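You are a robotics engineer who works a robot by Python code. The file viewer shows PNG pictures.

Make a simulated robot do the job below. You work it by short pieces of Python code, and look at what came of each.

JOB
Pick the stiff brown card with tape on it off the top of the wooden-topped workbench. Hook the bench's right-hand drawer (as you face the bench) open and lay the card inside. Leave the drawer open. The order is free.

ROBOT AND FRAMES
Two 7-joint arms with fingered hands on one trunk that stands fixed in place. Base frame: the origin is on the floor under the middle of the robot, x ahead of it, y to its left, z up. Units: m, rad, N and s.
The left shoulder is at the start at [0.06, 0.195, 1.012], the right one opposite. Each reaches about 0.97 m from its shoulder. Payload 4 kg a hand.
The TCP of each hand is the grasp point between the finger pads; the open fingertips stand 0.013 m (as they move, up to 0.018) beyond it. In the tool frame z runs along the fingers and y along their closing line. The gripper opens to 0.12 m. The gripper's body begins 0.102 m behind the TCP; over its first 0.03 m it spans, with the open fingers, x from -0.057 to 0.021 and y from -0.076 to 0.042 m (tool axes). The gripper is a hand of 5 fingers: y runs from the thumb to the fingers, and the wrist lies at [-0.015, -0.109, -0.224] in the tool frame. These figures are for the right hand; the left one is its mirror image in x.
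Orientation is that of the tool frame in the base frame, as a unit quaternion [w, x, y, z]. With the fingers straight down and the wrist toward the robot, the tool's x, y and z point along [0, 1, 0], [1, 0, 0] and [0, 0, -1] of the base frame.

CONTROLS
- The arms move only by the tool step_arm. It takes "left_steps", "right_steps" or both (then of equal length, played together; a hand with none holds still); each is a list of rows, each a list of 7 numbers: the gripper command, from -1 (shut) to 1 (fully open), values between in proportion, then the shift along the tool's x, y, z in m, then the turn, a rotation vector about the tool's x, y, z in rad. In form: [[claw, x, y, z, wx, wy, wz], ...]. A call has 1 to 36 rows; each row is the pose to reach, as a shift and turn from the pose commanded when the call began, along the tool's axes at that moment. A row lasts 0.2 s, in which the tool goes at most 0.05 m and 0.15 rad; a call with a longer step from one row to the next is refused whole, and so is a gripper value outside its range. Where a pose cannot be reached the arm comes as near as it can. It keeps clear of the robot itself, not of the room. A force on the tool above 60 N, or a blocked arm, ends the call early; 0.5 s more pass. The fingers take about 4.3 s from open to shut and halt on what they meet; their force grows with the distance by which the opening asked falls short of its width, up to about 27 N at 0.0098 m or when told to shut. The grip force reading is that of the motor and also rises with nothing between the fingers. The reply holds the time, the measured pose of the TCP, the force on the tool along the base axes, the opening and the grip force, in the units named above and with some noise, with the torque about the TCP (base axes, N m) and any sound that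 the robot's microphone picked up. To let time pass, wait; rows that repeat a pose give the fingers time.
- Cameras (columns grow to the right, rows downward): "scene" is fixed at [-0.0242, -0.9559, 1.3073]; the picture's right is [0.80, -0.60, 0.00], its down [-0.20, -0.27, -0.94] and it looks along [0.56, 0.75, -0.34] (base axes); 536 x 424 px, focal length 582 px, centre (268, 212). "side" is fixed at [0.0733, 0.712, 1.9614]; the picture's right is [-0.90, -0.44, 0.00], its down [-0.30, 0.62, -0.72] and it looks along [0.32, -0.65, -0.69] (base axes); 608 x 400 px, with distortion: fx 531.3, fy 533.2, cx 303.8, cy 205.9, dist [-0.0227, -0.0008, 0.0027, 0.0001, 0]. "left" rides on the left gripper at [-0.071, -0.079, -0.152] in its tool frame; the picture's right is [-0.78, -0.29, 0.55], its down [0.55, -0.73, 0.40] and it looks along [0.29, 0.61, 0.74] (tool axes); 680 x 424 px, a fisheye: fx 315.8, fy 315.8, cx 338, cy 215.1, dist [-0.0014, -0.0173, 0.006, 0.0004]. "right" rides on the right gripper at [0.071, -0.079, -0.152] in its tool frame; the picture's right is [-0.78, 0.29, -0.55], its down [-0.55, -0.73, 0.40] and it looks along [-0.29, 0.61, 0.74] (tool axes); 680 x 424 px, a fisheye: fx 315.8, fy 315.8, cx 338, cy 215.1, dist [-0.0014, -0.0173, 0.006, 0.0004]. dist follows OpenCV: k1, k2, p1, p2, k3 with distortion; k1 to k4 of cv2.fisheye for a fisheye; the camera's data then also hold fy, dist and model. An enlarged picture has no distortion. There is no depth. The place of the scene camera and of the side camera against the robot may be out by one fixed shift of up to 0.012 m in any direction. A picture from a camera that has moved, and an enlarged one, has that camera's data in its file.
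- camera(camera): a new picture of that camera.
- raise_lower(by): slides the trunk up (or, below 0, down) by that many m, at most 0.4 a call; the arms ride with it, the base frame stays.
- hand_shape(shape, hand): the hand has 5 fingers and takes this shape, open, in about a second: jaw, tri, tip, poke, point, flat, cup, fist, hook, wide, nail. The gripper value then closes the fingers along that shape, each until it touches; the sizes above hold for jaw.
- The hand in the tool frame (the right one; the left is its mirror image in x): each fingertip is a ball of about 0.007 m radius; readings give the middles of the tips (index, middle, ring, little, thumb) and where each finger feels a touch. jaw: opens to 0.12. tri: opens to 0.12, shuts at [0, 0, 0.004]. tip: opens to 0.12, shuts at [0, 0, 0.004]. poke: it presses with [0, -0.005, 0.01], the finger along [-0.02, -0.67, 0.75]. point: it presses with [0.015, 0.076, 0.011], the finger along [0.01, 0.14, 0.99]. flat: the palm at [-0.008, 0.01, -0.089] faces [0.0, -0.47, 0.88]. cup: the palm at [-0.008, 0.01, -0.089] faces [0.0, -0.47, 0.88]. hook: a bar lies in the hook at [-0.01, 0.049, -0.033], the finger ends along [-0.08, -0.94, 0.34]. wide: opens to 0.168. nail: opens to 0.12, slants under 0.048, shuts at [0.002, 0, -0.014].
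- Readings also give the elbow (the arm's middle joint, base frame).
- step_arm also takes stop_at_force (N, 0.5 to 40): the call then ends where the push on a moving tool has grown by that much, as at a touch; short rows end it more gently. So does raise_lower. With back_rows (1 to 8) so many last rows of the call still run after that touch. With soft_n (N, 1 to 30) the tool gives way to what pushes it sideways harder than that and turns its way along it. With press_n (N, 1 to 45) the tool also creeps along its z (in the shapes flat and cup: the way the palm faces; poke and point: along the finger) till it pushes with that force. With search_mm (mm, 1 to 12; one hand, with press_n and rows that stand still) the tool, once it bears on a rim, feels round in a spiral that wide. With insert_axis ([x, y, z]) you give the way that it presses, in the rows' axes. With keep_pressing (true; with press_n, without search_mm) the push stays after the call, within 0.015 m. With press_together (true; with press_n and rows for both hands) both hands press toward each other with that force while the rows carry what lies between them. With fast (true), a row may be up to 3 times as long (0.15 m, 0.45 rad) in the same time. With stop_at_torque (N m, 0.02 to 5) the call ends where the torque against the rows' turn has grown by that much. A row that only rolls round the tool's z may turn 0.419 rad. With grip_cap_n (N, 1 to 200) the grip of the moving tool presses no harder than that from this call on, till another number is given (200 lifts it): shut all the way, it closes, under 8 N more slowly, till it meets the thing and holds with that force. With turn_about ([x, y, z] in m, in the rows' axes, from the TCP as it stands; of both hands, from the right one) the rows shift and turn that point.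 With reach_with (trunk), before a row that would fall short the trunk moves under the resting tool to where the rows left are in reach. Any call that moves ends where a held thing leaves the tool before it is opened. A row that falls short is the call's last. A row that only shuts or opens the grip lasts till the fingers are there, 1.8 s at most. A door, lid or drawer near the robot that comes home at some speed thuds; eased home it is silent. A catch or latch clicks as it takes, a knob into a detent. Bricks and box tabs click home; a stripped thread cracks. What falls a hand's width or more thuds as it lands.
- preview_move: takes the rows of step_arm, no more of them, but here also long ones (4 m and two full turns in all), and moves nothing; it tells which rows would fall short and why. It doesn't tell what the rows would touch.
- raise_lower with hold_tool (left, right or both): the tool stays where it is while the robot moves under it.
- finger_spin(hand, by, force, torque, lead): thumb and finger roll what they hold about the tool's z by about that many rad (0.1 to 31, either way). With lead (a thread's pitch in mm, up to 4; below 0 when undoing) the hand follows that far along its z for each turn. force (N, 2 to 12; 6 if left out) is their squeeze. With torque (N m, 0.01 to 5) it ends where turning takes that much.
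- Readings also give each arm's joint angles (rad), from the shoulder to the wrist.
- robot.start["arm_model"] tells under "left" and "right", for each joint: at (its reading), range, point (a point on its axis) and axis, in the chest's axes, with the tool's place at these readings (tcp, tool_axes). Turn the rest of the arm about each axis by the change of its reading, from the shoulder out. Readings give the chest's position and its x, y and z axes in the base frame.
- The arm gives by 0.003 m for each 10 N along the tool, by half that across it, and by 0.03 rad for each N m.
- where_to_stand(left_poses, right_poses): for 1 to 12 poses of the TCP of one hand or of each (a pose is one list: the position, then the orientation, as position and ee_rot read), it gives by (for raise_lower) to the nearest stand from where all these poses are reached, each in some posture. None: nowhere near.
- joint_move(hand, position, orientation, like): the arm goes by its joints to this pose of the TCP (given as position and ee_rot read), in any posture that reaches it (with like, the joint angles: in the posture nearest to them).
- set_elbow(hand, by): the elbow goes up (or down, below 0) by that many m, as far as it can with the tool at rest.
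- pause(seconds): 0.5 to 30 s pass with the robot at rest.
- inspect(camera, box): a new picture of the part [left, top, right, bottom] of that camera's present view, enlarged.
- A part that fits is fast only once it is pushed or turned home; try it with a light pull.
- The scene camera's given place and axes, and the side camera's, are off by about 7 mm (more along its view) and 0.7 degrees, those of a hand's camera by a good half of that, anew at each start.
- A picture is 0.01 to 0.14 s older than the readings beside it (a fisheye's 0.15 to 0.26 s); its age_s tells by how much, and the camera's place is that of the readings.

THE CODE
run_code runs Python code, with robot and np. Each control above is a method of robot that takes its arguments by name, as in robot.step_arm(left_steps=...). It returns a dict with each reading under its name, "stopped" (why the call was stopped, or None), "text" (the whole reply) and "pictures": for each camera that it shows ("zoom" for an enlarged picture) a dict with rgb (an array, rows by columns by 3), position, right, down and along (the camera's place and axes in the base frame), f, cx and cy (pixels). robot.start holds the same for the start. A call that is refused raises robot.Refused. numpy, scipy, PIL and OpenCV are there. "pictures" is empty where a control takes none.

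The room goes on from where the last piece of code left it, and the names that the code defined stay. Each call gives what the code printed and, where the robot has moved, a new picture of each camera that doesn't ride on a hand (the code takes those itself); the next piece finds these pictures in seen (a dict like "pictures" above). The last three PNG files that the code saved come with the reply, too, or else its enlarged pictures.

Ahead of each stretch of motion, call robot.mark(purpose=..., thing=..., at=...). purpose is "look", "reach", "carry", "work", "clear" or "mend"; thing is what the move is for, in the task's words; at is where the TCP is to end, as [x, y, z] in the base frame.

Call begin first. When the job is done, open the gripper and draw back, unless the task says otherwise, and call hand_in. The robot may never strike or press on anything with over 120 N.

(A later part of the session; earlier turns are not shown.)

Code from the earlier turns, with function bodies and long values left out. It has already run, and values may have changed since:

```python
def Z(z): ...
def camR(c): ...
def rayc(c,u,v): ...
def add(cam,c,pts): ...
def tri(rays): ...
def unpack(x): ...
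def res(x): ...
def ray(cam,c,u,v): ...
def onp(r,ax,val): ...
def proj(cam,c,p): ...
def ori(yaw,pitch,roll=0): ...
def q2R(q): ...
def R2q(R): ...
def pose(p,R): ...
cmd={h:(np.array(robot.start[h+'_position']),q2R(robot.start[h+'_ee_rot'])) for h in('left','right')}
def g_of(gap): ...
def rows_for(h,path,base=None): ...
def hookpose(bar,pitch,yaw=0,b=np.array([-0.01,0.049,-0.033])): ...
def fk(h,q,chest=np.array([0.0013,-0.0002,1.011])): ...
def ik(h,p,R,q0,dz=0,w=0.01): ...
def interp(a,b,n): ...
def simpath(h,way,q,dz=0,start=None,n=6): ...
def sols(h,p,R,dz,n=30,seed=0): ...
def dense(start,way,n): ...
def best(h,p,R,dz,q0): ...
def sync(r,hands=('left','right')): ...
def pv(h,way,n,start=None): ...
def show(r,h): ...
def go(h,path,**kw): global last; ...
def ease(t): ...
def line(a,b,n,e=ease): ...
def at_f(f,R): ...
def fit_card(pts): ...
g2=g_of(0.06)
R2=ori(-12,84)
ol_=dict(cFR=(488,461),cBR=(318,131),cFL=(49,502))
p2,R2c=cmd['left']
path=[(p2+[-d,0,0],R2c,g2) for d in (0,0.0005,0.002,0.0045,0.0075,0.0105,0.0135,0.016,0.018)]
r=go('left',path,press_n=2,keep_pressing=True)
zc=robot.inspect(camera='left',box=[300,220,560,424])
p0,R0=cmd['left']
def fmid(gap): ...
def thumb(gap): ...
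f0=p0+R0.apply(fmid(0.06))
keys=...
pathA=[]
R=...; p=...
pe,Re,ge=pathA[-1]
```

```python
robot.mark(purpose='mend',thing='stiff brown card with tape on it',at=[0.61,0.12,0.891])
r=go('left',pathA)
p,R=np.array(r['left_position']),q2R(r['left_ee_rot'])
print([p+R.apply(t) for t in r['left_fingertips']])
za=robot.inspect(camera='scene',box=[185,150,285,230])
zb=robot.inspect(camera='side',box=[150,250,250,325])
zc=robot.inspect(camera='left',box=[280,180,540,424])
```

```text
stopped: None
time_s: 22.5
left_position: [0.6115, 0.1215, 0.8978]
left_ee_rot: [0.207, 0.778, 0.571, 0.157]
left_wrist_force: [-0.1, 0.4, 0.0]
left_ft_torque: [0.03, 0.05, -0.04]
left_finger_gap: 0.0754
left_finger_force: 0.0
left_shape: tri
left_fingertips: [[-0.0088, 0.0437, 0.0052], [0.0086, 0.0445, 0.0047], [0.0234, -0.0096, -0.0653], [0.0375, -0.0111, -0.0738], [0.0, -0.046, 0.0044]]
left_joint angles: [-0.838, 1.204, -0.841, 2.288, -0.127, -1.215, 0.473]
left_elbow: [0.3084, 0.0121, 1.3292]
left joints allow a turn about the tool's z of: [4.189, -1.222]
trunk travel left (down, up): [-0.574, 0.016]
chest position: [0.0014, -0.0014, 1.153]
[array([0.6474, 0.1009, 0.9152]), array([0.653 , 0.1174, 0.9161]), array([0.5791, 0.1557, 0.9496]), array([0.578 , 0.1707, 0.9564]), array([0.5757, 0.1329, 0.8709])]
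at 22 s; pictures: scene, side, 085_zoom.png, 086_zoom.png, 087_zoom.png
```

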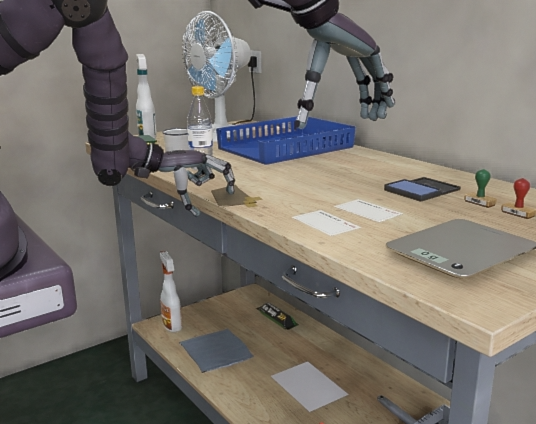

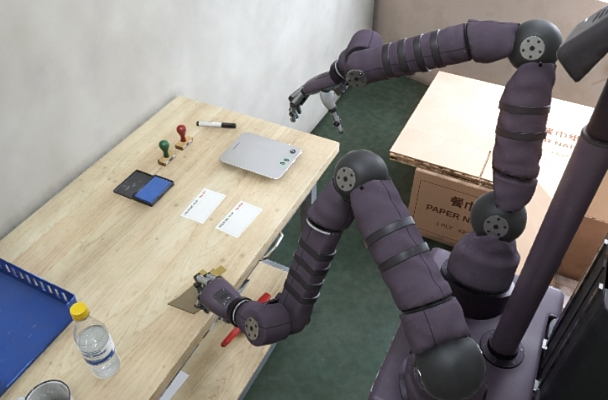

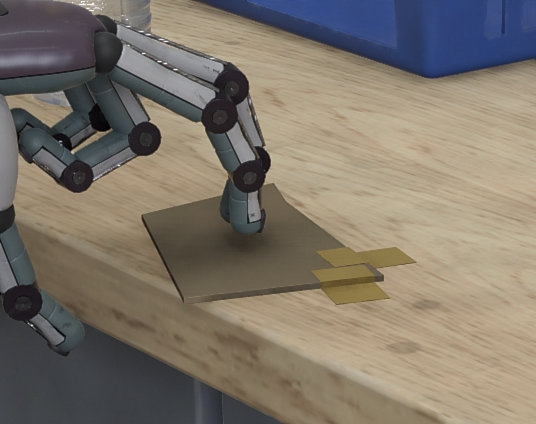

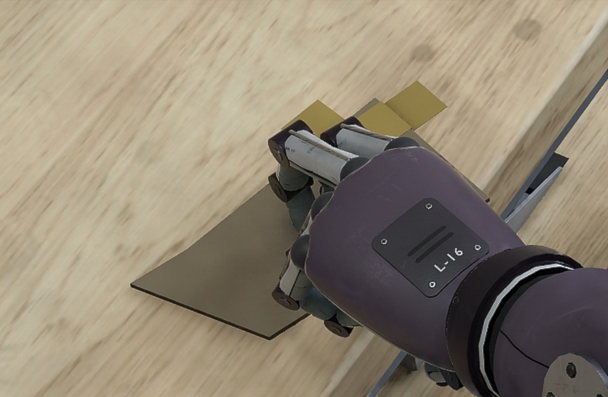

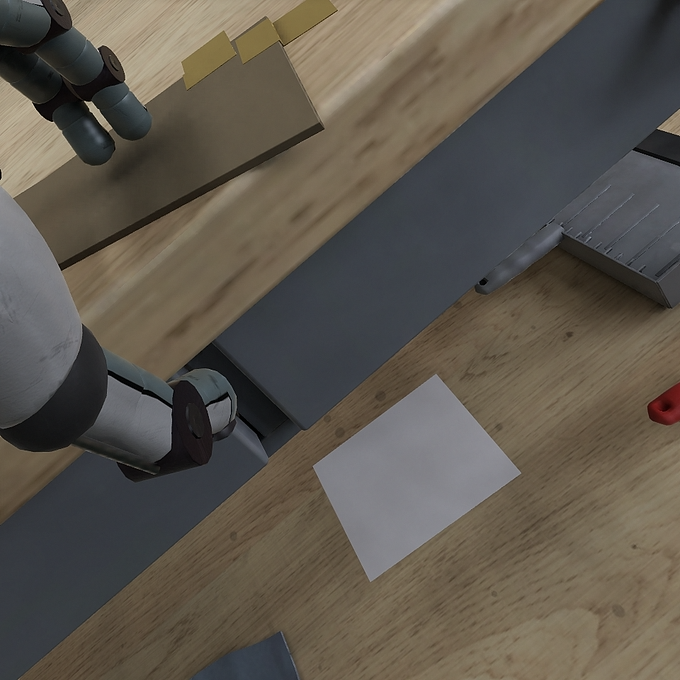

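```python
p3,R3=cmd['left']; g3=g_of(0.076)
robot.mark(purpose='work',thing='stiff brown card with tape on it',at=[0.575,0.12,0.89])
r=go('left',[(p3+[0.001,0,-d],R3,g3) for d in (0.0035,0.0058)])
p3=cmd['left'][0]
ax=[float(a) for a in R3.inv().apply([0,0,-1])]
path=[(p3+[-d,0,0],R3,g3) for d in (0,0,0.001,0.003,0.006,0.0095,0.013,0.016,0.018)]
r=go('left',path,press_n=2.5,keep_pressing=True,insert_axis=ax)
p,R=np.array(r['left_position']),q2R(r['left_ee_rot'])
print([p+R.apply(t) for t in r['left_fingertips']])
za=robot.inspect(camera='scene',box=[185,150,285,230])
zb=robot.inspect(camera='side',box=[150,250,250,325])
zc=robot.inspect(camera='left',box=[290,140,480,320])
```

```text
stopped: None
time_s: 23.2
left_position: [0.6117, 0.1218, 0.8928]
left_ee_rot: [0.208, 0.778, 0.571, 0.157]
left_wrist_force: [0.1, 0.3, 1.4]
left_ft_torque: [0.01, -0.06, 0.0]
left_finger_gap: 0.0754
left_finger_force: 0.0
left_shape: tri
left_fingertips: [[-0.0088, 0.0437, 0.0052], [0.0086, 0.0445, 0.0047], [0.0234, -0.0096, -0.0653], [0.0375, -0.0111, -0.0738], [0.0, -0.046, 0.0044]]
left_touch: [-, [0.0063, 0.0437, 0.0135], -, -, -]
left_joint angles: [-0.826, 1.215, -0.833, 2.276, -0.12, -1.22, 0.469]
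left_elbow: [0.3113, 0.0159, 1.3253]
left joints allow a turn about the tool's z of: [4.189, -1.222]
trunk travel left (down, up): [-0.574, 0.016]
chest position: [0.0014, -0.0014, 1.153]
stopped: None
time_s: 25.4
left_position: [0.5945, 0.1215, 0.8907]
left_ee_rot: [0.21, 0.778, 0.571, 0.157]
left_wrist_force: [1.0, -0.1, 2.8]
left_still pressing with: 2.5
left_ft_torque: [0.01, -0.12, 0.03]
left_finger_gap: 0.0768
left_finger_force: 0.1
left_shape: tri
left_fingertips: [[-0.0088, 0.0437, 0.0052], [0.0094, 0.0463, 0.0051], [0.0234, -0.0096, -0.0653], [0.0375, -0.0111, -0.0738], [0.0, -0.046, 0.0044]]
left_touch: [-, [0.0065, 0.0449, 0.012], -, -, -]
left_joint angles: [-0.834, 1.21, -0.817, 2.327, -0.099, -1.262, 0.452]
left_elbow: [0.3089, 0.0108, 1.3244]
left joints allow a turn about the tool's z of: [4.014, -1.222]
trunk travel left (down, up): [-0.574, 0.016]
chest position: [0.0012, -0.0015, 1.153]
[array([0.6303, 0.101 , 0.9083]), array([0.6379, 0.1177, 0.9098]), array([0.562 , 0.156 , 0.9423]), array([0.5608, 0.1711, 0.9489]), array([0.5588, 0.1328, 0.8636])]
at 25 s; pictures: scene, side, 091_zoom.png, 092_zoom.png, 093_zoom.png
```

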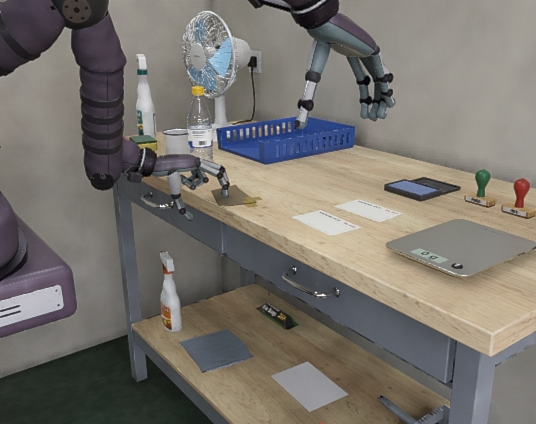

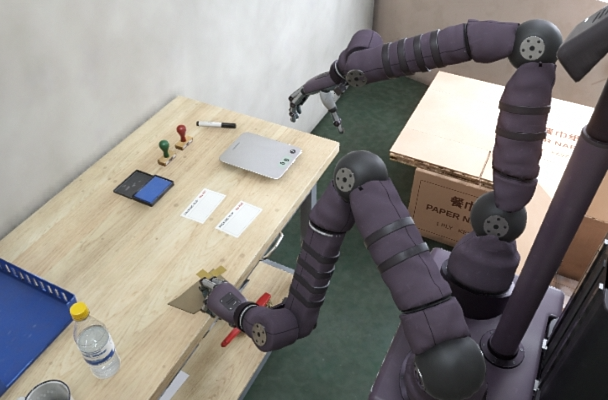

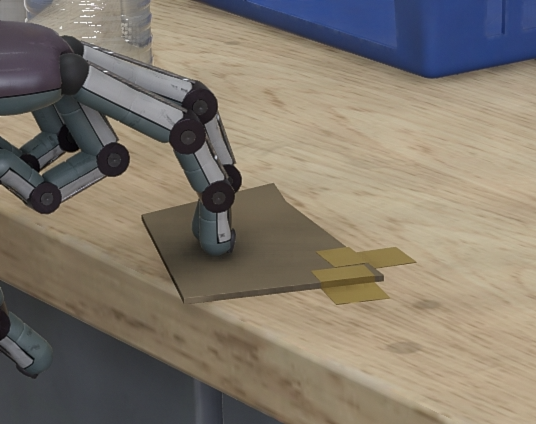

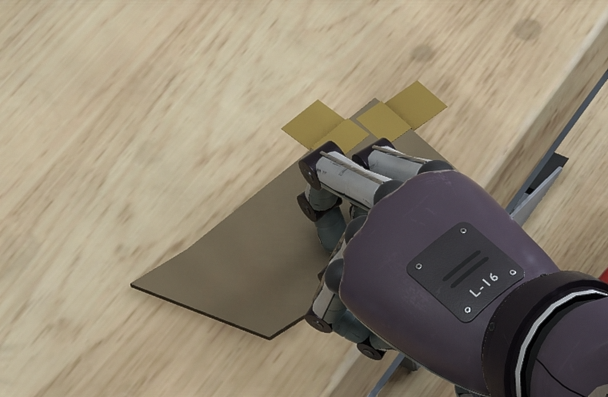

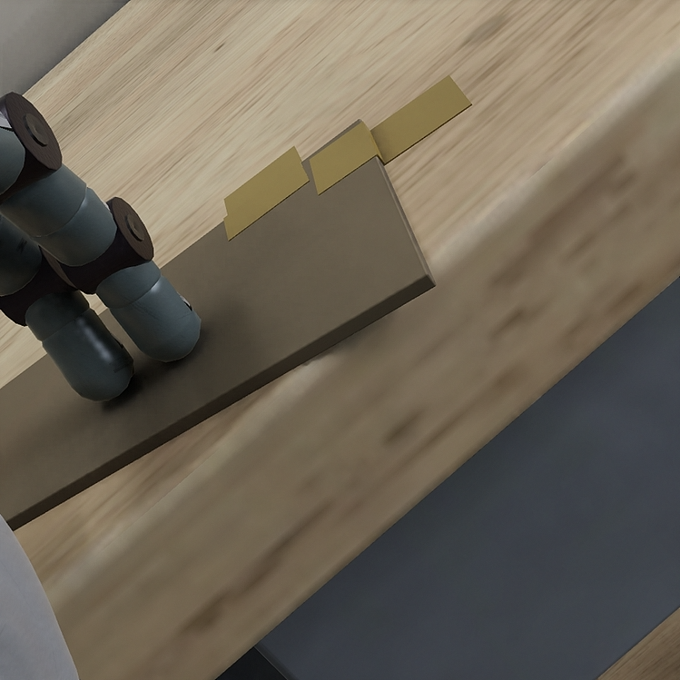

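```python
p0,R0=cmd['left']
f0=p0+R0.apply(fmid(0.076)); print(f0)
keys=[(f0+[0.000,0,0.005],-17,60,0.078),
      ([0.638,0.109,0.919],-16.5,61,0.084),
      ([0.645,0.109,0.921],-16,62.5,0.090),
      ([0.654,0.109,0.922],-15.5,64,0.096),
      ([0.664,0.109,0.922],-15,66,0.102),
      ([0.675,0.109,0.922],-14.5,68,0.108),
      ([0.686,0.109,0.921],-14,70,0.114),
      ([0.695,0.109,0.919],-13.5,71.5,0.119),
      ([0.700,0.109,0.916],-13,72,0.12),
      ([0.701,0.109,0.912],-13,72,0.12)]
pathA=[]
for f,yw,pt_,gap in keys:
    R=ori(yw,pt_); p=np.array(f)-R.apply(fmid(gap)); pathA.append((p,R,g_of(gap)))
    print(p,'thumb',p+R.apply(thumb(gap)),'curl',p+R.apply([0.03,-0.008,-0.04]))
robot.mark(purpose='mend',thing='stiff brown card with tape on it',at=[float(a) for a in pathA[-1][0]-[0,0,0.005]])
r=go('left',pathA)
p4,R4=cmd['left']
r=go('left',[(p4+[0,0,-d],R4,1) for d in (0.002,0.0035,0.0045,0.0055,0.0065,0.0075,0.0085)],stop_at_force=2)
p,R=np.array(r['left_position']),q2R(r['left_ee_rot'])
print([p+R.apply(t) for t in r['left_fingertips']], r.get('left_touch'))
za=robot.inspect(camera='scene',box=[185,150,285,230])
zb=robot.inspect(camera='side',box=[150,250,250,325])
zc=robot.inspect(camera='left',box=[270,130,460,310])
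```

```text
[0.6342 0.11   0.9092]
[0.5935 0.1214 0.8955] thumb [0.5563 0.1328 0.8687] curl [0.5765 0.158  0.9261]
[0.5943 0.1209 0.8996] thumb [0.5541 0.1328 0.8721] curl [0.5775 0.1572 0.9307]
[0.5982 0.1214 0.9014] thumb [0.5547 0.1339 0.8736] curl [0.5819 0.1573 0.9332]
[0.604  0.1218 0.9024] thumb [0.5571 0.1348 0.8744] curl [0.5882 0.1573 0.9348]
[0.6106 0.1223 0.903 ] thumb [0.56   0.1358 0.8755] curl [0.5956 0.1574 0.9363]
[0.6182 0.1227 0.9038] thumb [0.5639 0.1367 0.877 ] curl [0.604  0.1573 0.9379]
[0.6257 0.123  0.9038] thumb [0.5677 0.1375 0.878 ] curl [0.6124 0.1572 0.9387]
[0.6319 0.1231 0.9026] thumb [0.5708 0.1378 0.8776] curl [0.6192 0.157  0.938 ]
[0.6362 0.1227 0.9001] thumb [0.5743 0.137  0.8754] curl [0.6235 0.1564 0.9356]
[0.6372 0.1227 0.8961] thumb [0.5753 0.137  0.8714] curl [0.6245 0.1564 0.9316]
stopped: None
time_s: 27.9
left_position: [0.6356, 0.1231, 0.8955]
left_ee_rot: [0.122, 0.772, 0.616, 0.096]
left_wrist_force: [0.8, -0.7, -0.2]
left_ft_torque: [0.0, -0.02, 0.03]
left_finger_gap: 0.1197
left_finger_force: 0.0
left_shape: tri
left_fingertips: [[-0.009, 0.0669, 0.0059], [0.0088, 0.0673, 0.0046], [0.0234, -0.0096, -0.0653], [0.0375, -0.0111, -0.0738], [-0.0007, -0.0679, 0.0024]]
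left_joint angles: [-0.867, 1.127, -0.883, 2.164, -0.26, -0.806, 0.597]
left_elbow: [0.2929, 0.0194, 1.3518]
left joints allow a turn about the tool's z of: [5.585, -3.491]
trunk travel left (down, up): [-0.574, 0.016]
chest position: [0.0015, -0.001, 1.1503]
stopped: stopped in row 6 (left hand): the force on the tool changed by as much as was asked; the commanded pose now lies on the row's line, as far along as the tool got
time_s: 29.7
left_position: [0.6371, 0.1222, 0.891]
left_ee_rot: [0.123, 0.771, 0.617, 0.097]
left_wrist_force: [0.3, 0.1, -0.5]
left_ft_torque: [0.03, -0.02, 0.0]
left_finger_gap: 0.1197
left_finger_force: 0.0
left_shape: tri
left_fingertips: [[-0.009, 0.0669, 0.0059], [0.0088, 0.0673, 0.0046], [0.0234, -0.0096, -0.0653], [0.0375, -0.0111, -0.0738], [-0.0007, -0.0679, 0.0024]]
left_touch: [-, [0.0128, 0.0694, 0.0133], -, -, -]
left_joint angles: [-0.862, 1.136, -0.874, 2.161, -0.25, -0.813, 0.59]
left_elbow: [0.2941, 0.0212, 1.3512]
left joints allow a turn about the tool's z of: [5.585, -3.491]
trunk travel left (down, up): [-0.574, 0.016]
chest position: [0.0015, -0.001, 1.1503]
stopped in row 6 (left hand): the force on the tool changed by as much as was asked; the commanded pose now lies on the row's line, as far along as the tool got
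[array([0.699 , 0.0991, 0.9061]), array([0.7029, 0.1165, 0.9074]), array([0.6136, 0.1516, 0.9501]), array([0.6128, 0.1663, 0.9577]), array([0.5747, 0.1355, 0.8677])] [None, [0.0128, 0.0694, 0.0133], None, None, None]
at 30 s; pictures: scene, side, 097_zoom.png, 098_zoom.png, 099_zoom.png
```

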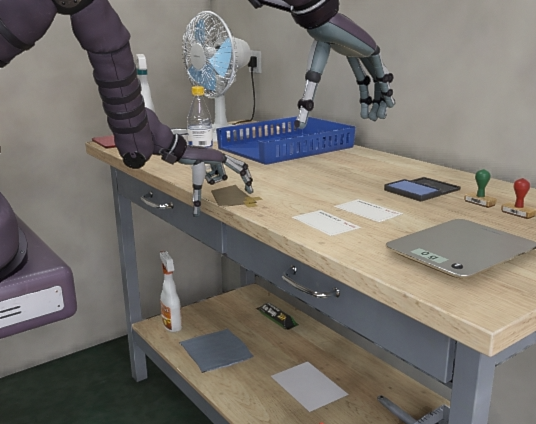

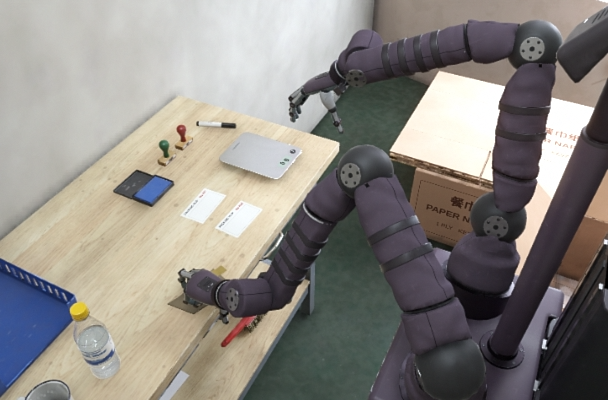

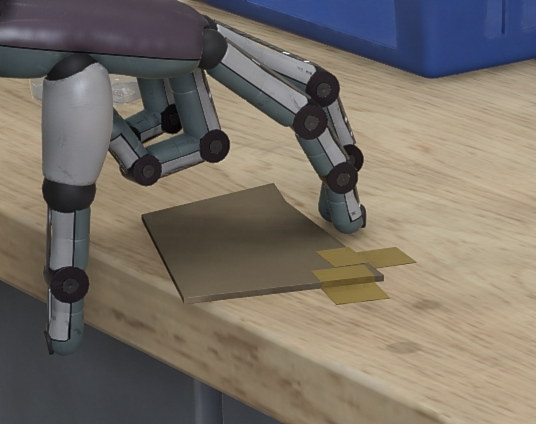

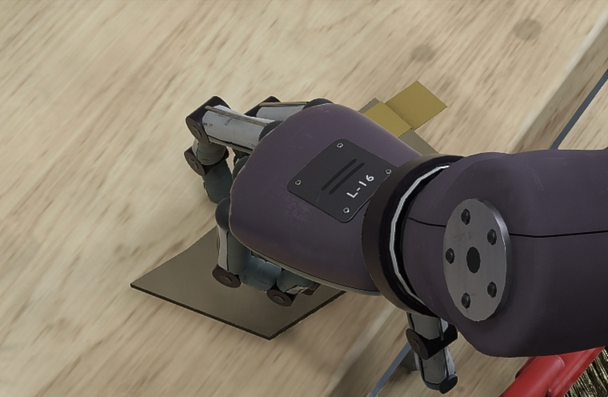

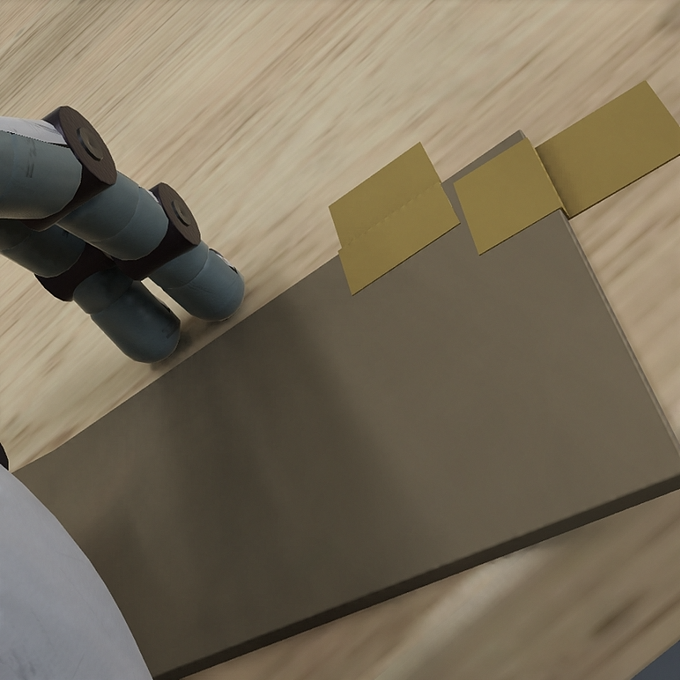

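```python
p4,R4c=cmd['left']
robot.mark(purpose='work',thing='stiff brown card with tape on it',at=[0.593,0.122,0.891])
r=go('left',[(p4+[-d,0,-0.0004],R4c,1) for d in (0.002,0.005,0.008,0.011,0.014,0.017,0.019)],stop_at_force=4)
p,R=np.array(r['left_position']),q2R(r['left_ee_rot'])
print([p+R.apply(t) for t in r['left_fingertips']], [p+R.apply(t) for t in (r.get('left_touch') or []) if t])
za=robot.inspect(camera='scene',box=[185,150,285,230])
zc=robot.inspect(camera='left',box=[270,130,490,340])
```

```text
stopped: stopped in row 7 (left hand): the force on the tool changed by as much as was asked; the commanded pose now lies on the row's line, as far along as the tool got
time_s: 31.7
left_position: [0.6243, 0.1225, 0.8925]
left_ee_rot: [0.127, 0.77, 0.617, 0.099]
left_wrist_force: [3.6, -0.5, 2.4]
left_ft_torque: [-0.04, -0.14, -0.01]
left_finger_gap: 0.1198
left_finger_force: 0.1
left_shape: tri
left_fingertips: [[-0.0092, 0.0664, 0.0044], [0.0092, 0.0676, 0.0051], [0.0234, -0.0096, -0.0653], [0.0375, -0.0111, -0.0738], [-0.0007, -0.0679, 0.0024]]
left_touch: [[-0.0083, 0.0652, 0.0094], [0.0119, 0.0686, 0.0124], -, -, -]
left_joint angles: [-0.878, 1.126, -0.873, 2.203, -0.227, -0.841, 0.571]
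left_elbow: [0.2892, 0.0177, 1.3547]
left joints allow a turn about the tool's z of: [5.585, -3.665]
trunk travel left (down, up): [-0.574, 0.016]
chest position: [0.0015, -0.0011, 1.1503]
stopped in row 7 (left hand): the force on the tool changed by as much as was asked; the commanded pose now lies on the row's line, as far along as the tool got
[array([0.6851, 0.0995, 0.9095]), array([0.6905, 0.1172, 0.9091]), array([0.6003, 0.1521, 0.9513]), array([0.5994, 0.1668, 0.9588]), array([0.562 , 0.1356, 0.8686])] [array([0.6857, 0.1003, 0.9044]), array([0.6942, 0.1191, 0.9025])]
at 32 s; pictures: scene, side, 102_zoom.png, 103_zoom.png
```

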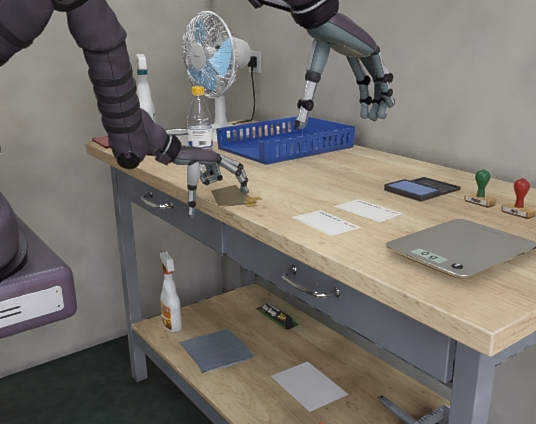

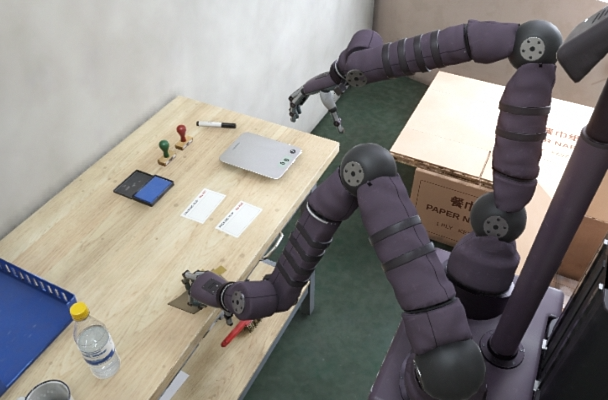

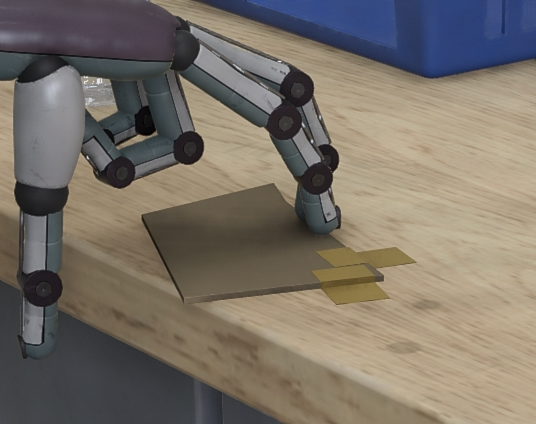

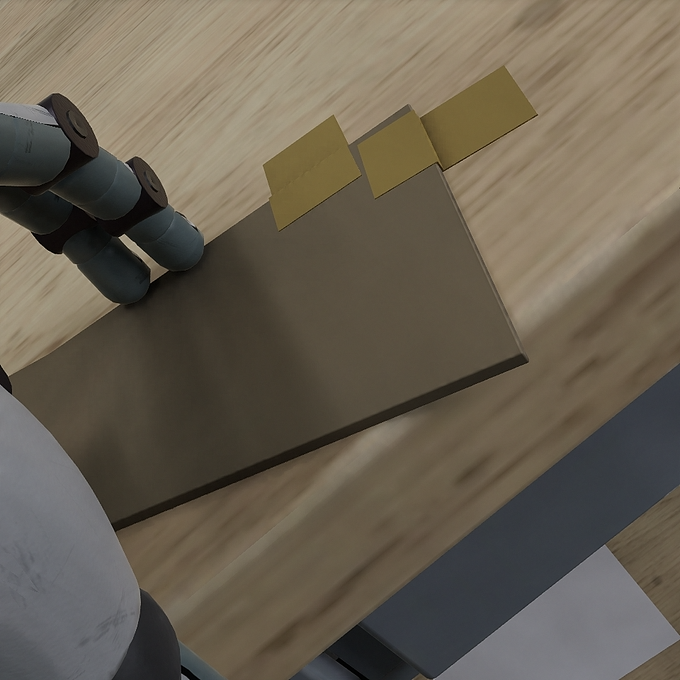

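```python
r=robot.pause(seconds=0.6); show(r,'left')
p,R=np.array(r['left_position']),q2R(r['left_ee_rot'])
print([p+R.apply(t) for t in r['left_fingertips']], [p+R.apply(t) for t in (r.get('left_touch') or []) if t])
za=robot.inspect(camera='scene',box=[228,180,270,212])
zr_=robot.inspect(camera='right',box=[25,75,85,135])
zc=robot.inspect(camera='left',box=[290,190,350,245])
```

```text
stopped: None
time_s: 32.3
left_position: [0.6247, 0.1226, 0.8924]
left_ee_rot: [0.125, 0.771, 0.616, 0.099]
left_wrist_force: [3.5, -0.5, 2.4]
left_mean force: [2.75, -0.57, 3.46]
left_ft_torque: [-0.05, -0.18, -0.04]
left_finger_gap: 0.1194
left_finger_force: 0.2
left_shape: tri
left_fingertips: [[-0.0092, 0.0664, 0.0044], [0.0096, 0.0668, 0.0045], [0.0234, -0.0096, -0.0653], [0.0375, -0.0111, -0.0738], [-0.0007, -0.0679, 0.0024]]
left_touch: [[-0.0093, 0.0651, 0.0098], [0.0119, 0.0679, 0.0121], -, -, -]
left_joint angles: [-0.88, 1.126, -0.873, 2.203, -0.225, -0.84, 0.569]
left_elbow: [0.2892, 0.0177, 1.3547]
trunk travel left (down, up): [-0.574, 0.016]
chest position: [0.0015, -0.0011, 1.1503]
[array([0.6855, 0.0994, 0.9091]), array([0.69  , 0.1177, 0.9092]), array([0.6009, 0.1521, 0.9513]), array([0.6001, 0.1667, 0.9589]), array([0.5624, 0.136 , 0.8687])] [array([0.6859, 0.0992, 0.9036]), array([0.6939, 0.1191, 0.9023])]
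at 32 s; pictures: scene, side, 106_zoom.png, 107_zoom.png, 108_zoom.png
```

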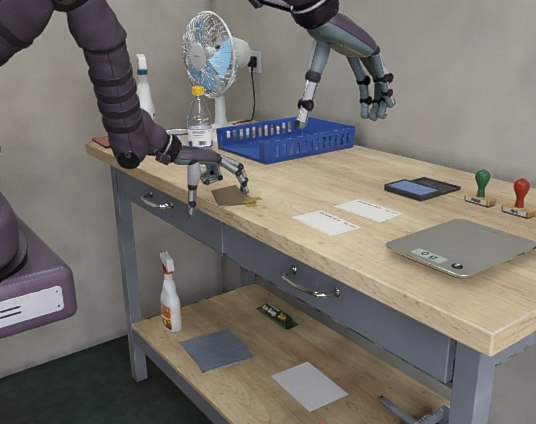

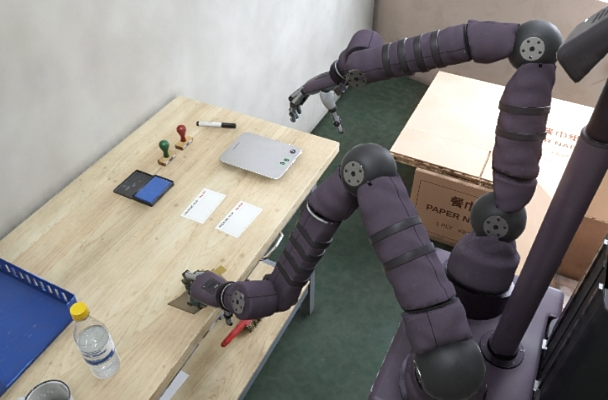

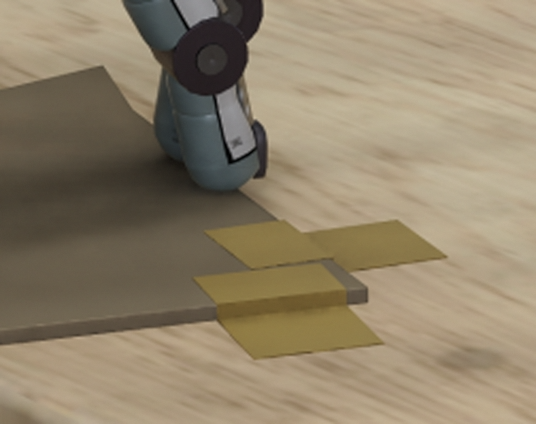

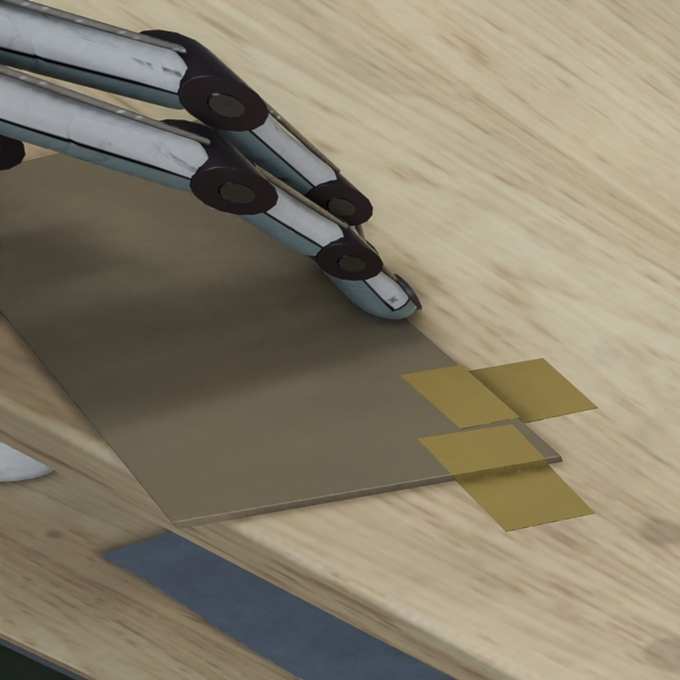

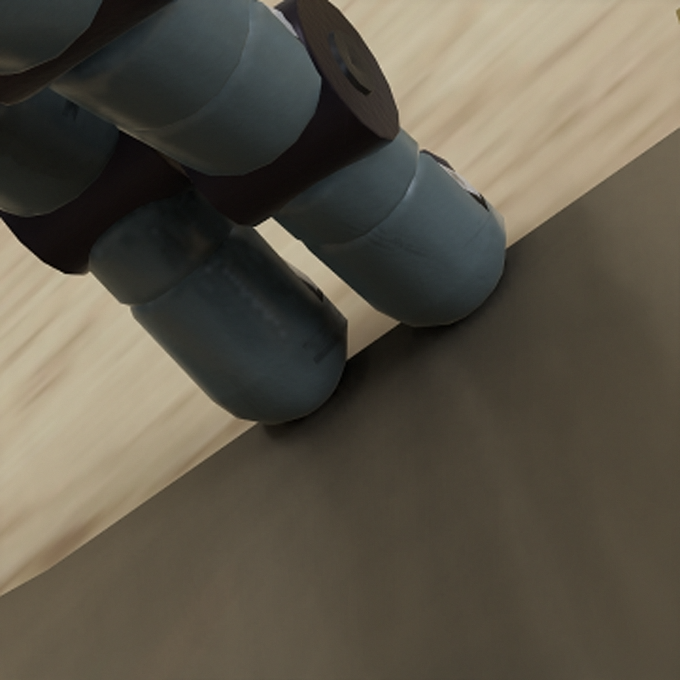

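```python
sync(r,('left',))
p4,R4c=cmd['left']
ax=[float(a) for a in R4c.inv().apply([0,0,-1])]
path=[(p4+[-d,0,0],R4c,1) for d in (0,0.001,0.0025,0.004,0.006,0.008,0.010,0.012)]
r=go('left',path,press_n=6,keep_pressing=True,insert_axis=ax)
p,R=np.array(r['left_position']),q2R(r['left_ee_rot'])
print([p+R.apply(t) for t in r['left_fingertips']], [p+R.apply(t) for t in (r.get('left_touch') or []) if t])
za=robot.inspect(camera='scene',box=[185,150,285,230])
zb=robot.inspect(camera='side',box=[150,250,250,325])
zc=robot.inspect(camera='left',box=[270,130,490,340])
```

```text
stopped: None
time_s: 34.5
left_position: [0.6168, 0.1226, 0.8906]
left_ee_rot: [0.125, 0.769, 0.619, 0.098]
left_wrist_force: [18.3, 1.0, 2.6]
left_still pressing with: 6
left_ft_torque: [-0.08, 0.13, 0.19]
left_finger_gap: 0.1197
left_finger_force: 0.2
left_shape: tri
left_fingertips: [[-0.0082, 0.0701, 0.0042], [0.0088, 0.074, 0.0035], [0.0234, -0.0096, -0.0653], [0.0375, -0.0111, -0.0738], [-0.0007, -0.0679, 0.0024]]
left_touch: [[-0.0091, 0.0681, 0.0094], [0.0122, 0.0762, 0.011], -, -, -]
left_joint angles: [-0.887, 1.126, -0.867, 2.225, -0.206, -0.855, 0.56]
left_elbow: [0.2916, 0.0173, 1.3522]
left joints allow a turn about the tool's z of: [5.585, -3.665]
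trunk travel left (down, up): [-0.574, 0.016]
chest position: [0.0026, -0.0006, 1.151]
[array([0.6814, 0.1001, 0.9086]), array([0.6884, 0.116 , 0.9105]), array([0.593 , 0.152 , 0.9495]), array([0.592 , 0.1667, 0.957 ]), array([0.5544, 0.1355, 0.867 ])] [array([0.6809, 0.0993, 0.9031]), array([0.6935, 0.1183, 0.904 ])]
at 35 s; pictures: scene, side, 111_zoom.png, 112_zoom.png, 113_zoom.png
```

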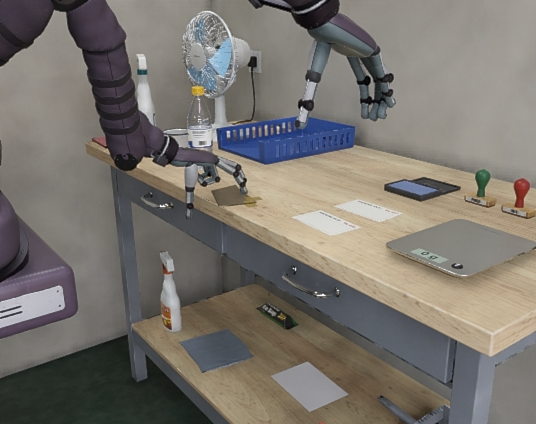

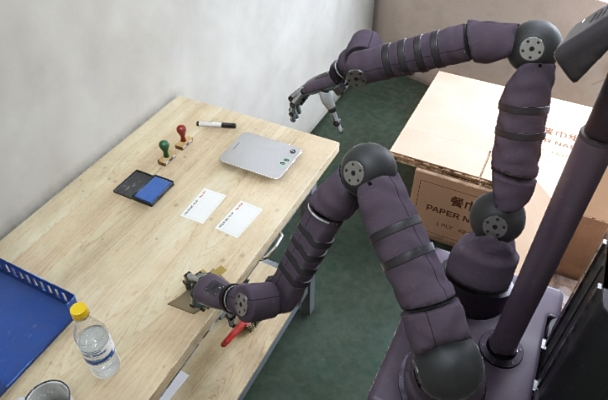

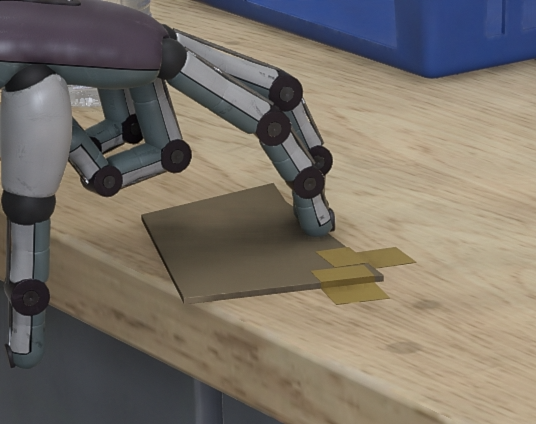

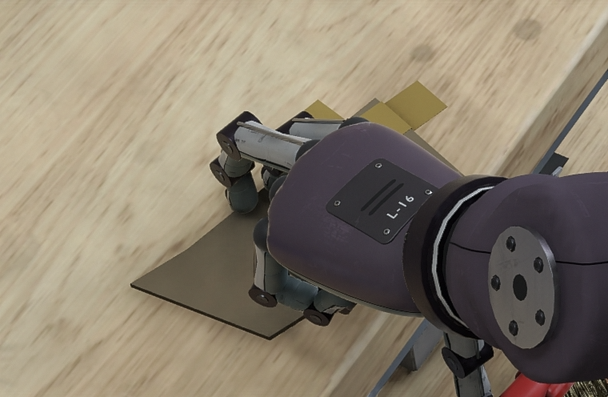

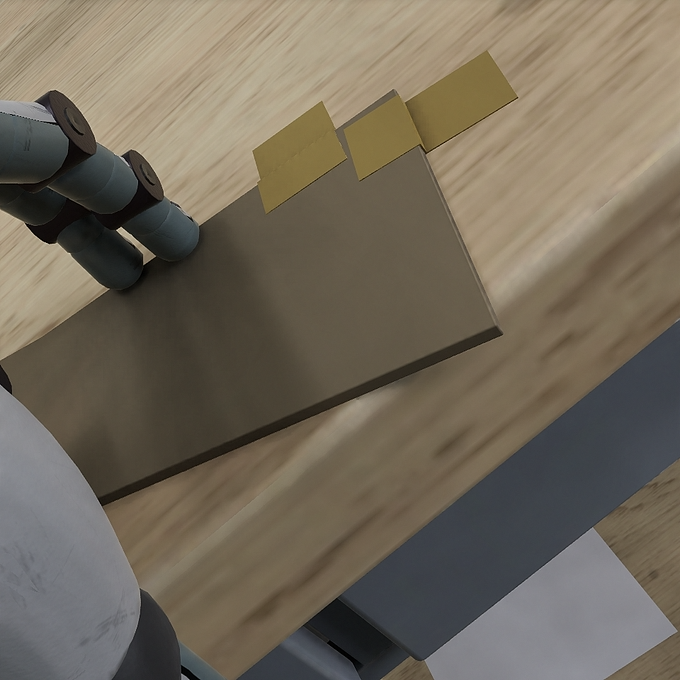

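```python
cmd['left']=(np.array([p4[0]-0.012,p4[1],0.8895]),R4c)
p0,R0=cmd['left']
pathA=[(p0+[0.005,0,0],R0,1),(p0+[0.010,0,0.002],R0,1),(p0+[0.011,0,0.009],R0,1)]
t0=pathA[-1][0]+R0.apply(thumb(0.12)); t1=np.array([0.579,0.064,0.884]); print(t0)
n=15
for i in range(1,n+1):
    t=i/n; gap=0.12-0.08*t; u=ease(t); ur=ease(max(0,(t-0.1)/0.9))
    R=ori(-12.7+22.7*ur,71.8-51.8*ur)
    tp=t0*(1-u)+t1*u+np.array([-0.016,0,0.004])*np.sin(np.pi*t)
    p=tp-R.apply(thumb(gap)); pathA.append((p,R,g_of(gap)))
    print('thumb',tp,'fing',p+R.apply(fmid(gap)),'dip',p+R.apply([0.03,-0.005,-0.04]),'pip',p+R.apply([0.03,0.022,-0.038]))
pe,Re,ge=pathA[-1]
rest=dense(pathA[-1],[(pe+[0.03,0.01,0.03],Re,ge),([0.56,0.07,1.0],ori(10,40),0),([0.52,-0.03,0.83],ori(0,70),0)],[3,4,8])
print(robot.preview_move(left_steps=rows_for('left',pathA+rest))['text'].split('\n')[0])
```

```text
[0.5619 0.1366 0.8735]
thumb [0.5588 0.1356 0.8744] fing [0.6796 0.1095 0.9138] dip [0.608  0.1553 0.9349] pip [0.6336 0.1495 0.9414]
thumb [0.5562 0.133  0.8756] fing [0.672  0.1082 0.9137] dip [0.6027 0.1534 0.9354] pip [0.6283 0.1477 0.942 ]
thumb [0.5543 0.129  0.8769] fing [0.6643 0.1068 0.9165] dip [0.5964 0.1508 0.9369] pip [0.6219 0.1454 0.9442]
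thumb [0.553  0.1238 0.8783] fing [0.6566 0.1054 0.9214] dip [0.5892 0.1476 0.939 ] pip [0.6144 0.1428 0.9476]
thumb [0.5525 0.1178 0.8797] fing [0.6487 0.1037 0.9275] dip [0.5814 0.1436 0.9412] pip [0.6061 0.1397 0.9516]
thumb [0.5527 0.111  0.881 ] fing [0.6405 0.1015 0.934 ] dip [0.5732 0.1388 0.9429] pip [0.5971 0.1359 0.9554]
thumb [0.5537 0.1039 0.8822] fing [0.6323 0.0988 0.94  ] dip [0.5651 0.1331 0.9439] pip [0.5878 0.1313 0.9585]
thumb [0.5554 0.0967 0.8832] fing [0.6241 0.0953 0.9449] dip [0.5574 0.1266 0.9437] pip [0.5786 0.1259 0.9605]
thumb [0.5578 0.0895 0.8841] fing [0.6164 0.0911 0.9484] dip [0.5506 0.1195 0.9423] pip [0.5701 0.1197 0.9612]
thumb [0.5607 0.0828 0.8847] fing [0.6096 0.0863 0.9501] dip [0.5452 0.112  0.9399] pip [0.5626 0.113  0.9605]
thumb [0.5641 0.0767 0.8851] fing [0.6041 0.0814 0.95  ] dip [0.5412 0.1048 0.9365] pip [0.5568 0.1062 0.9587]
thumb [0.5678 0.0715 0.8853] fing [0.6002 0.0766 0.9482] dip [0.539  0.0982 0.9326] pip [0.5527 0.0999 0.9558]
thumb [0.5717 0.0675 0.8851] fing [0.598  0.0726 0.9451] dip [0.5383 0.0928 0.9283] pip [0.5506 0.0947 0.9524]
thumb [0.5755 0.0649 0.8847] fing [0.5975 0.0697 0.9407] dip [0.5391 0.0892 0.9243] pip [0.5504 0.0911 0.9488]
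thumb [0.579 0.064 0.884] fing [0.5985 0.0684 0.9353] dip [0.541  0.0878 0.9206] pip [0.5519 0.0897 0.9453]
every row is in reach
at 35 s; pictures: scene, side
```

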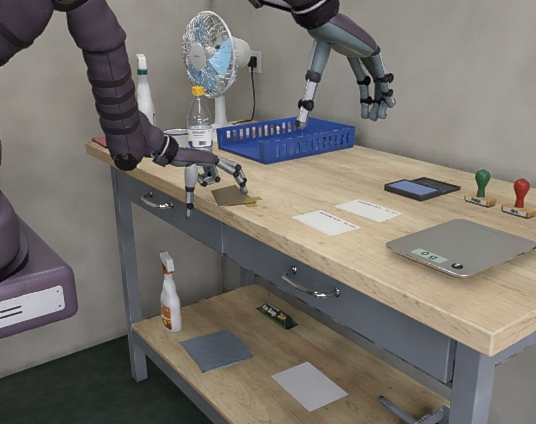

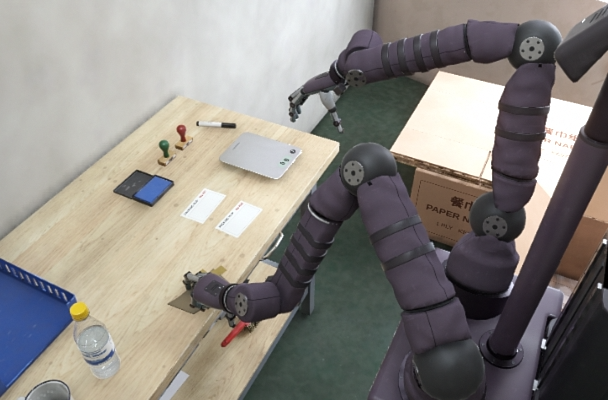

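```python
robot.mark(purpose='mend',thing='stiff brown card with tape on it',at=[float(a) for a in pathA[-1][0]])
extra=[0,0,0,0.006,0.009,0.009,0.007,0.004,0.002]+[0]*9
pathB=[(p+[0,0,e],R,g) for (p,R,g),e in zip(pathA,extra)]
r=go('left',pathB)
p,R=np.array(r['left_position']),q2R(r['left_ee_rot'])
print('cmd',cmd['left'][0],'meas',p, (cmd['left'][1].inv()*R).as_rotvec())
print([p+R.apply(t) for t in r['left_fingertips']], [p+R.apply(t) for t in (r.get('left_touch') or []) if t])
za=robot.inspect(camera='scene',box=[180,165,270,235])
zb=robot.inspect(camera='side',box=[165,250,265,325])
zc=robot.inspect(camera='left',box=[300,220,490,400])
```

```text
stopped: None
time_s: 38.8
left_position: [0.5837, 0.065, 0.907]
left_ee_rot: [0.364, 0.527, 0.63, 0.439]
left_wrist_force: [-0.3, -0.6, 0.1]
left_ft_torque: [-0.02, 0.0, 0.03]
left_finger_gap: 0.0369
left_finger_force: 0.3
left_shape: tri
left_fingertips: [[-0.0084, 0.0235, 0.0041], [0.0094, 0.0248, 0.004], [0.0234, -0.0096, -0.0653], [0.037, -0.0114, -0.0729], [0.0001, -0.0256, 0.0043]]
left_joint angles: [-1.051, 1.634, -0.55, 1.943, 1.136, -1.58, 0.257]
left_elbow: [0.2502, -0.1017, 1.2007]
left joints allow a turn about the tool's z of: [1.047, -5.061]
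trunk travel left (down, up): [-0.574, 0.016]
chest position: [0.002, -0.0012, 1.1517]
cmd [0.5849 0.065  0.9116] meas [0.5837 0.065  0.907 ] [0.008  0.0069 0.0018]
[array([0.5971, 0.0588, 0.9276]), array([0.5942, 0.0764, 0.9289]), array([0.516 , 0.0764, 0.9209]), array([0.506 , 0.0884, 0.9219]), array([0.5788, 0.0643, 0.8815])] []
at 39 s; pictures: scene, side, 118_zoom.png, 119_zoom.png, 120_zoom.png
```

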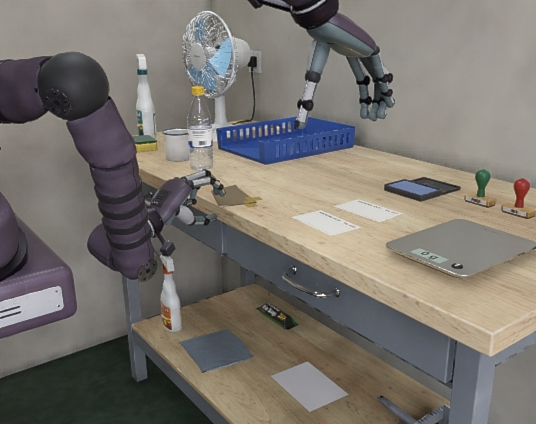

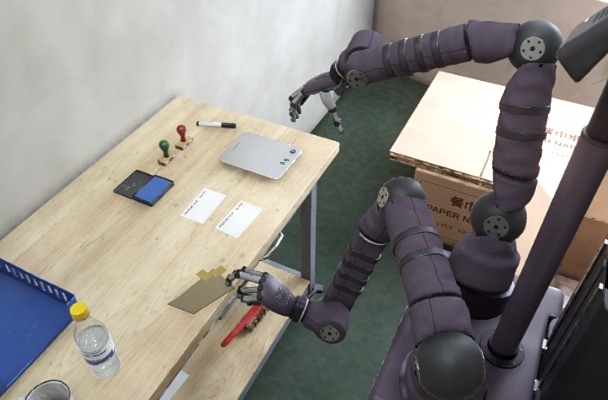

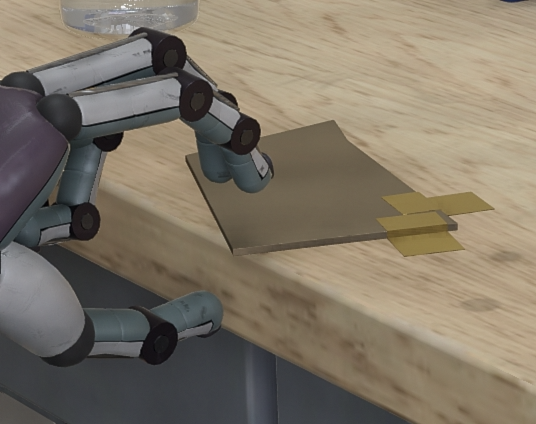

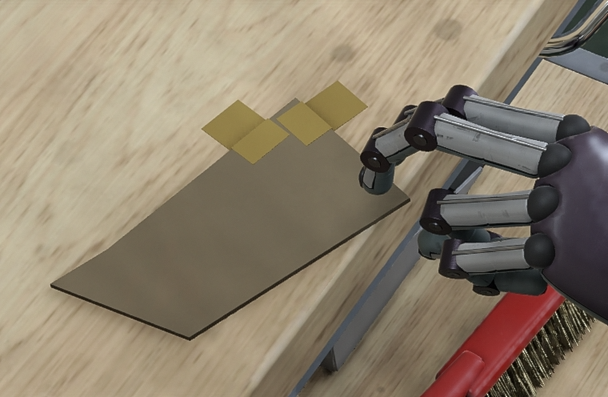

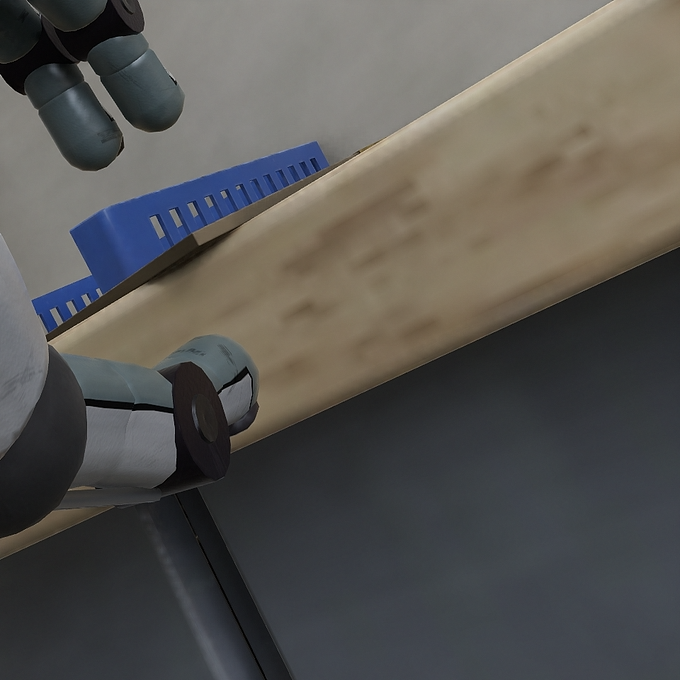

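```python
sync(r,('left',))
ap=tri([ray('scene',Z(za),234,255),ray('left',Z(zc),199,246)]); 
tb=tri([ray('scene',Z(za),202,313),ray('left',Z(zc),213,380)])
print('apex bottom',ap,'thumb',tb,'diff',ap-tb)
print(proj('left',Z(zc),p+R.apply(r['left_fingertips'][4])), proj('scene',Z(za),p+R.apply(r['left_fingertips'][4])), proj('left',Z(zc),[0.5906,0.064,0.9003]))
print('r thumb', 45/Z(zc)['f']*np.linalg.norm(tb-Z(zc)['position'])*np.dot((tb-Z(zc)['position'])/np.linalg.norm(tb-Z(zc)['position']),Z(zc)['along']), 21.5/Z(za)['f']*np.linalg.norm(tb-Z(za)['position']))
print('edge by scene', onp(ray('scene',Z(za),420,420),2,0.8668), onp(ray('scene',Z(za),245,337),2,0.8668))
```

```text
apex bottom [0.5914 0.0647 0.9009] thumb [0.5796 0.0688 0.8793] diff [ 0.0118 -0.0042  0.0216]
[214.7883 355.4955] [208.8854 314.8883] [196.3603 246.2007]
r thumb 0.008384468327474904 0.007834657527355187
edge by scene [ 0.6007 -0.0376  0.8668] [0.5977 0.0707 0.8668]
at 39 s; pictures: none, as the robot has not moved
```

```python
p5,R5=cmd['left']; g5=g_of(0.04)
robot.mark(purpose='reach',thing='stiff brown card with tape on it',at=[float(p5[0]+0.012),float(p5[1]),float(p5[2]+0.007)])
r=go('left',[(p5+d,R5,g5) for d in ([0.004,0.0003,0.003],[0.008,0.0006,0.006],[0.010,0.0007,0.007],[0.011,0.0007,0.007],[0.012,0.0007,0.007],[0.013,0.0007,0.007],[0.014,0.0007,0.007],[0.015,0.0007,0.007],[0.016,0.0007,0.007])],stop_at_force=2)
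def tips(r,h='left'):
    p,R=np.array(r[h+'_position']),q2R(r[h+'_ee_rot'])
    print('tips',[p+R.apply(t) for t in r[h+'_fingertips']],'\ntouch',[p+R.apply(t) for t in (r.get(h+'_touch') or []) if t])
tips(r)
za=robot.inspect(camera='scene',box=[190,175,270,230])
zc=robot.inspect(camera='left',box=[300,220,490,400])
```

```text
stopped: stopped in row 9 (left hand): the force on the tool changed by as much as was asked; the commanded pose now lies on the row's line, as far along as the tool got
time_s: 41.1
left_position: [0.5959, 0.0651, 0.9161]
left_ee_rot: [0.364, 0.528, 0.63, 0.438]
left_wrist_force: [-0.6, 0.1, -0.4]
left_ft_torque: [-0.02, 0.0, 0.0]
left_finger_gap: 0.0398
left_finger_force: 0.1
left_shape: tri
left_fingertips: [[-0.0084, 0.0268, 0.0053], [0.0092, 0.0275, 0.0045], [0.0238, -0.0103, -0.0651], [0.037, -0.0114, -0.0729], [0.0004, -0.0278, 0.0033]]
left_touch: [-, -, -, -, [-0.0033, -0.0306, 0.013]]
left_joint angles: [-1.045, 1.611, -0.572, 1.932, 1.112, -1.553, 0.241]
left_elbow: [0.2551, -0.0943, 1.2089]
left joints allow a turn about the tool's z of: [1.047, -5.061]
trunk travel left (down, up): [-0.574, 0.016]
chest position: [0.002, -0.0012, 1.1517]
stopped in row 9 (left hand): the force on the tool changed by as much as was asked; the commanded pose now lies on the row's line, as far along as the tool got
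tips [array([0.6116, 0.0593, 0.9393]), array([0.6079, 0.0765, 0.9403]), array([0.5281, 0.077 , 0.9294]), array([0.5182, 0.0886, 0.9312]), array([0.5892, 0.0644, 0.8889])] 
touch [array([0.5979, 0.0622, 0.8829])]
at 41 s; pictures: scene, side, 123_zoom.png, 124_zoom.png
```

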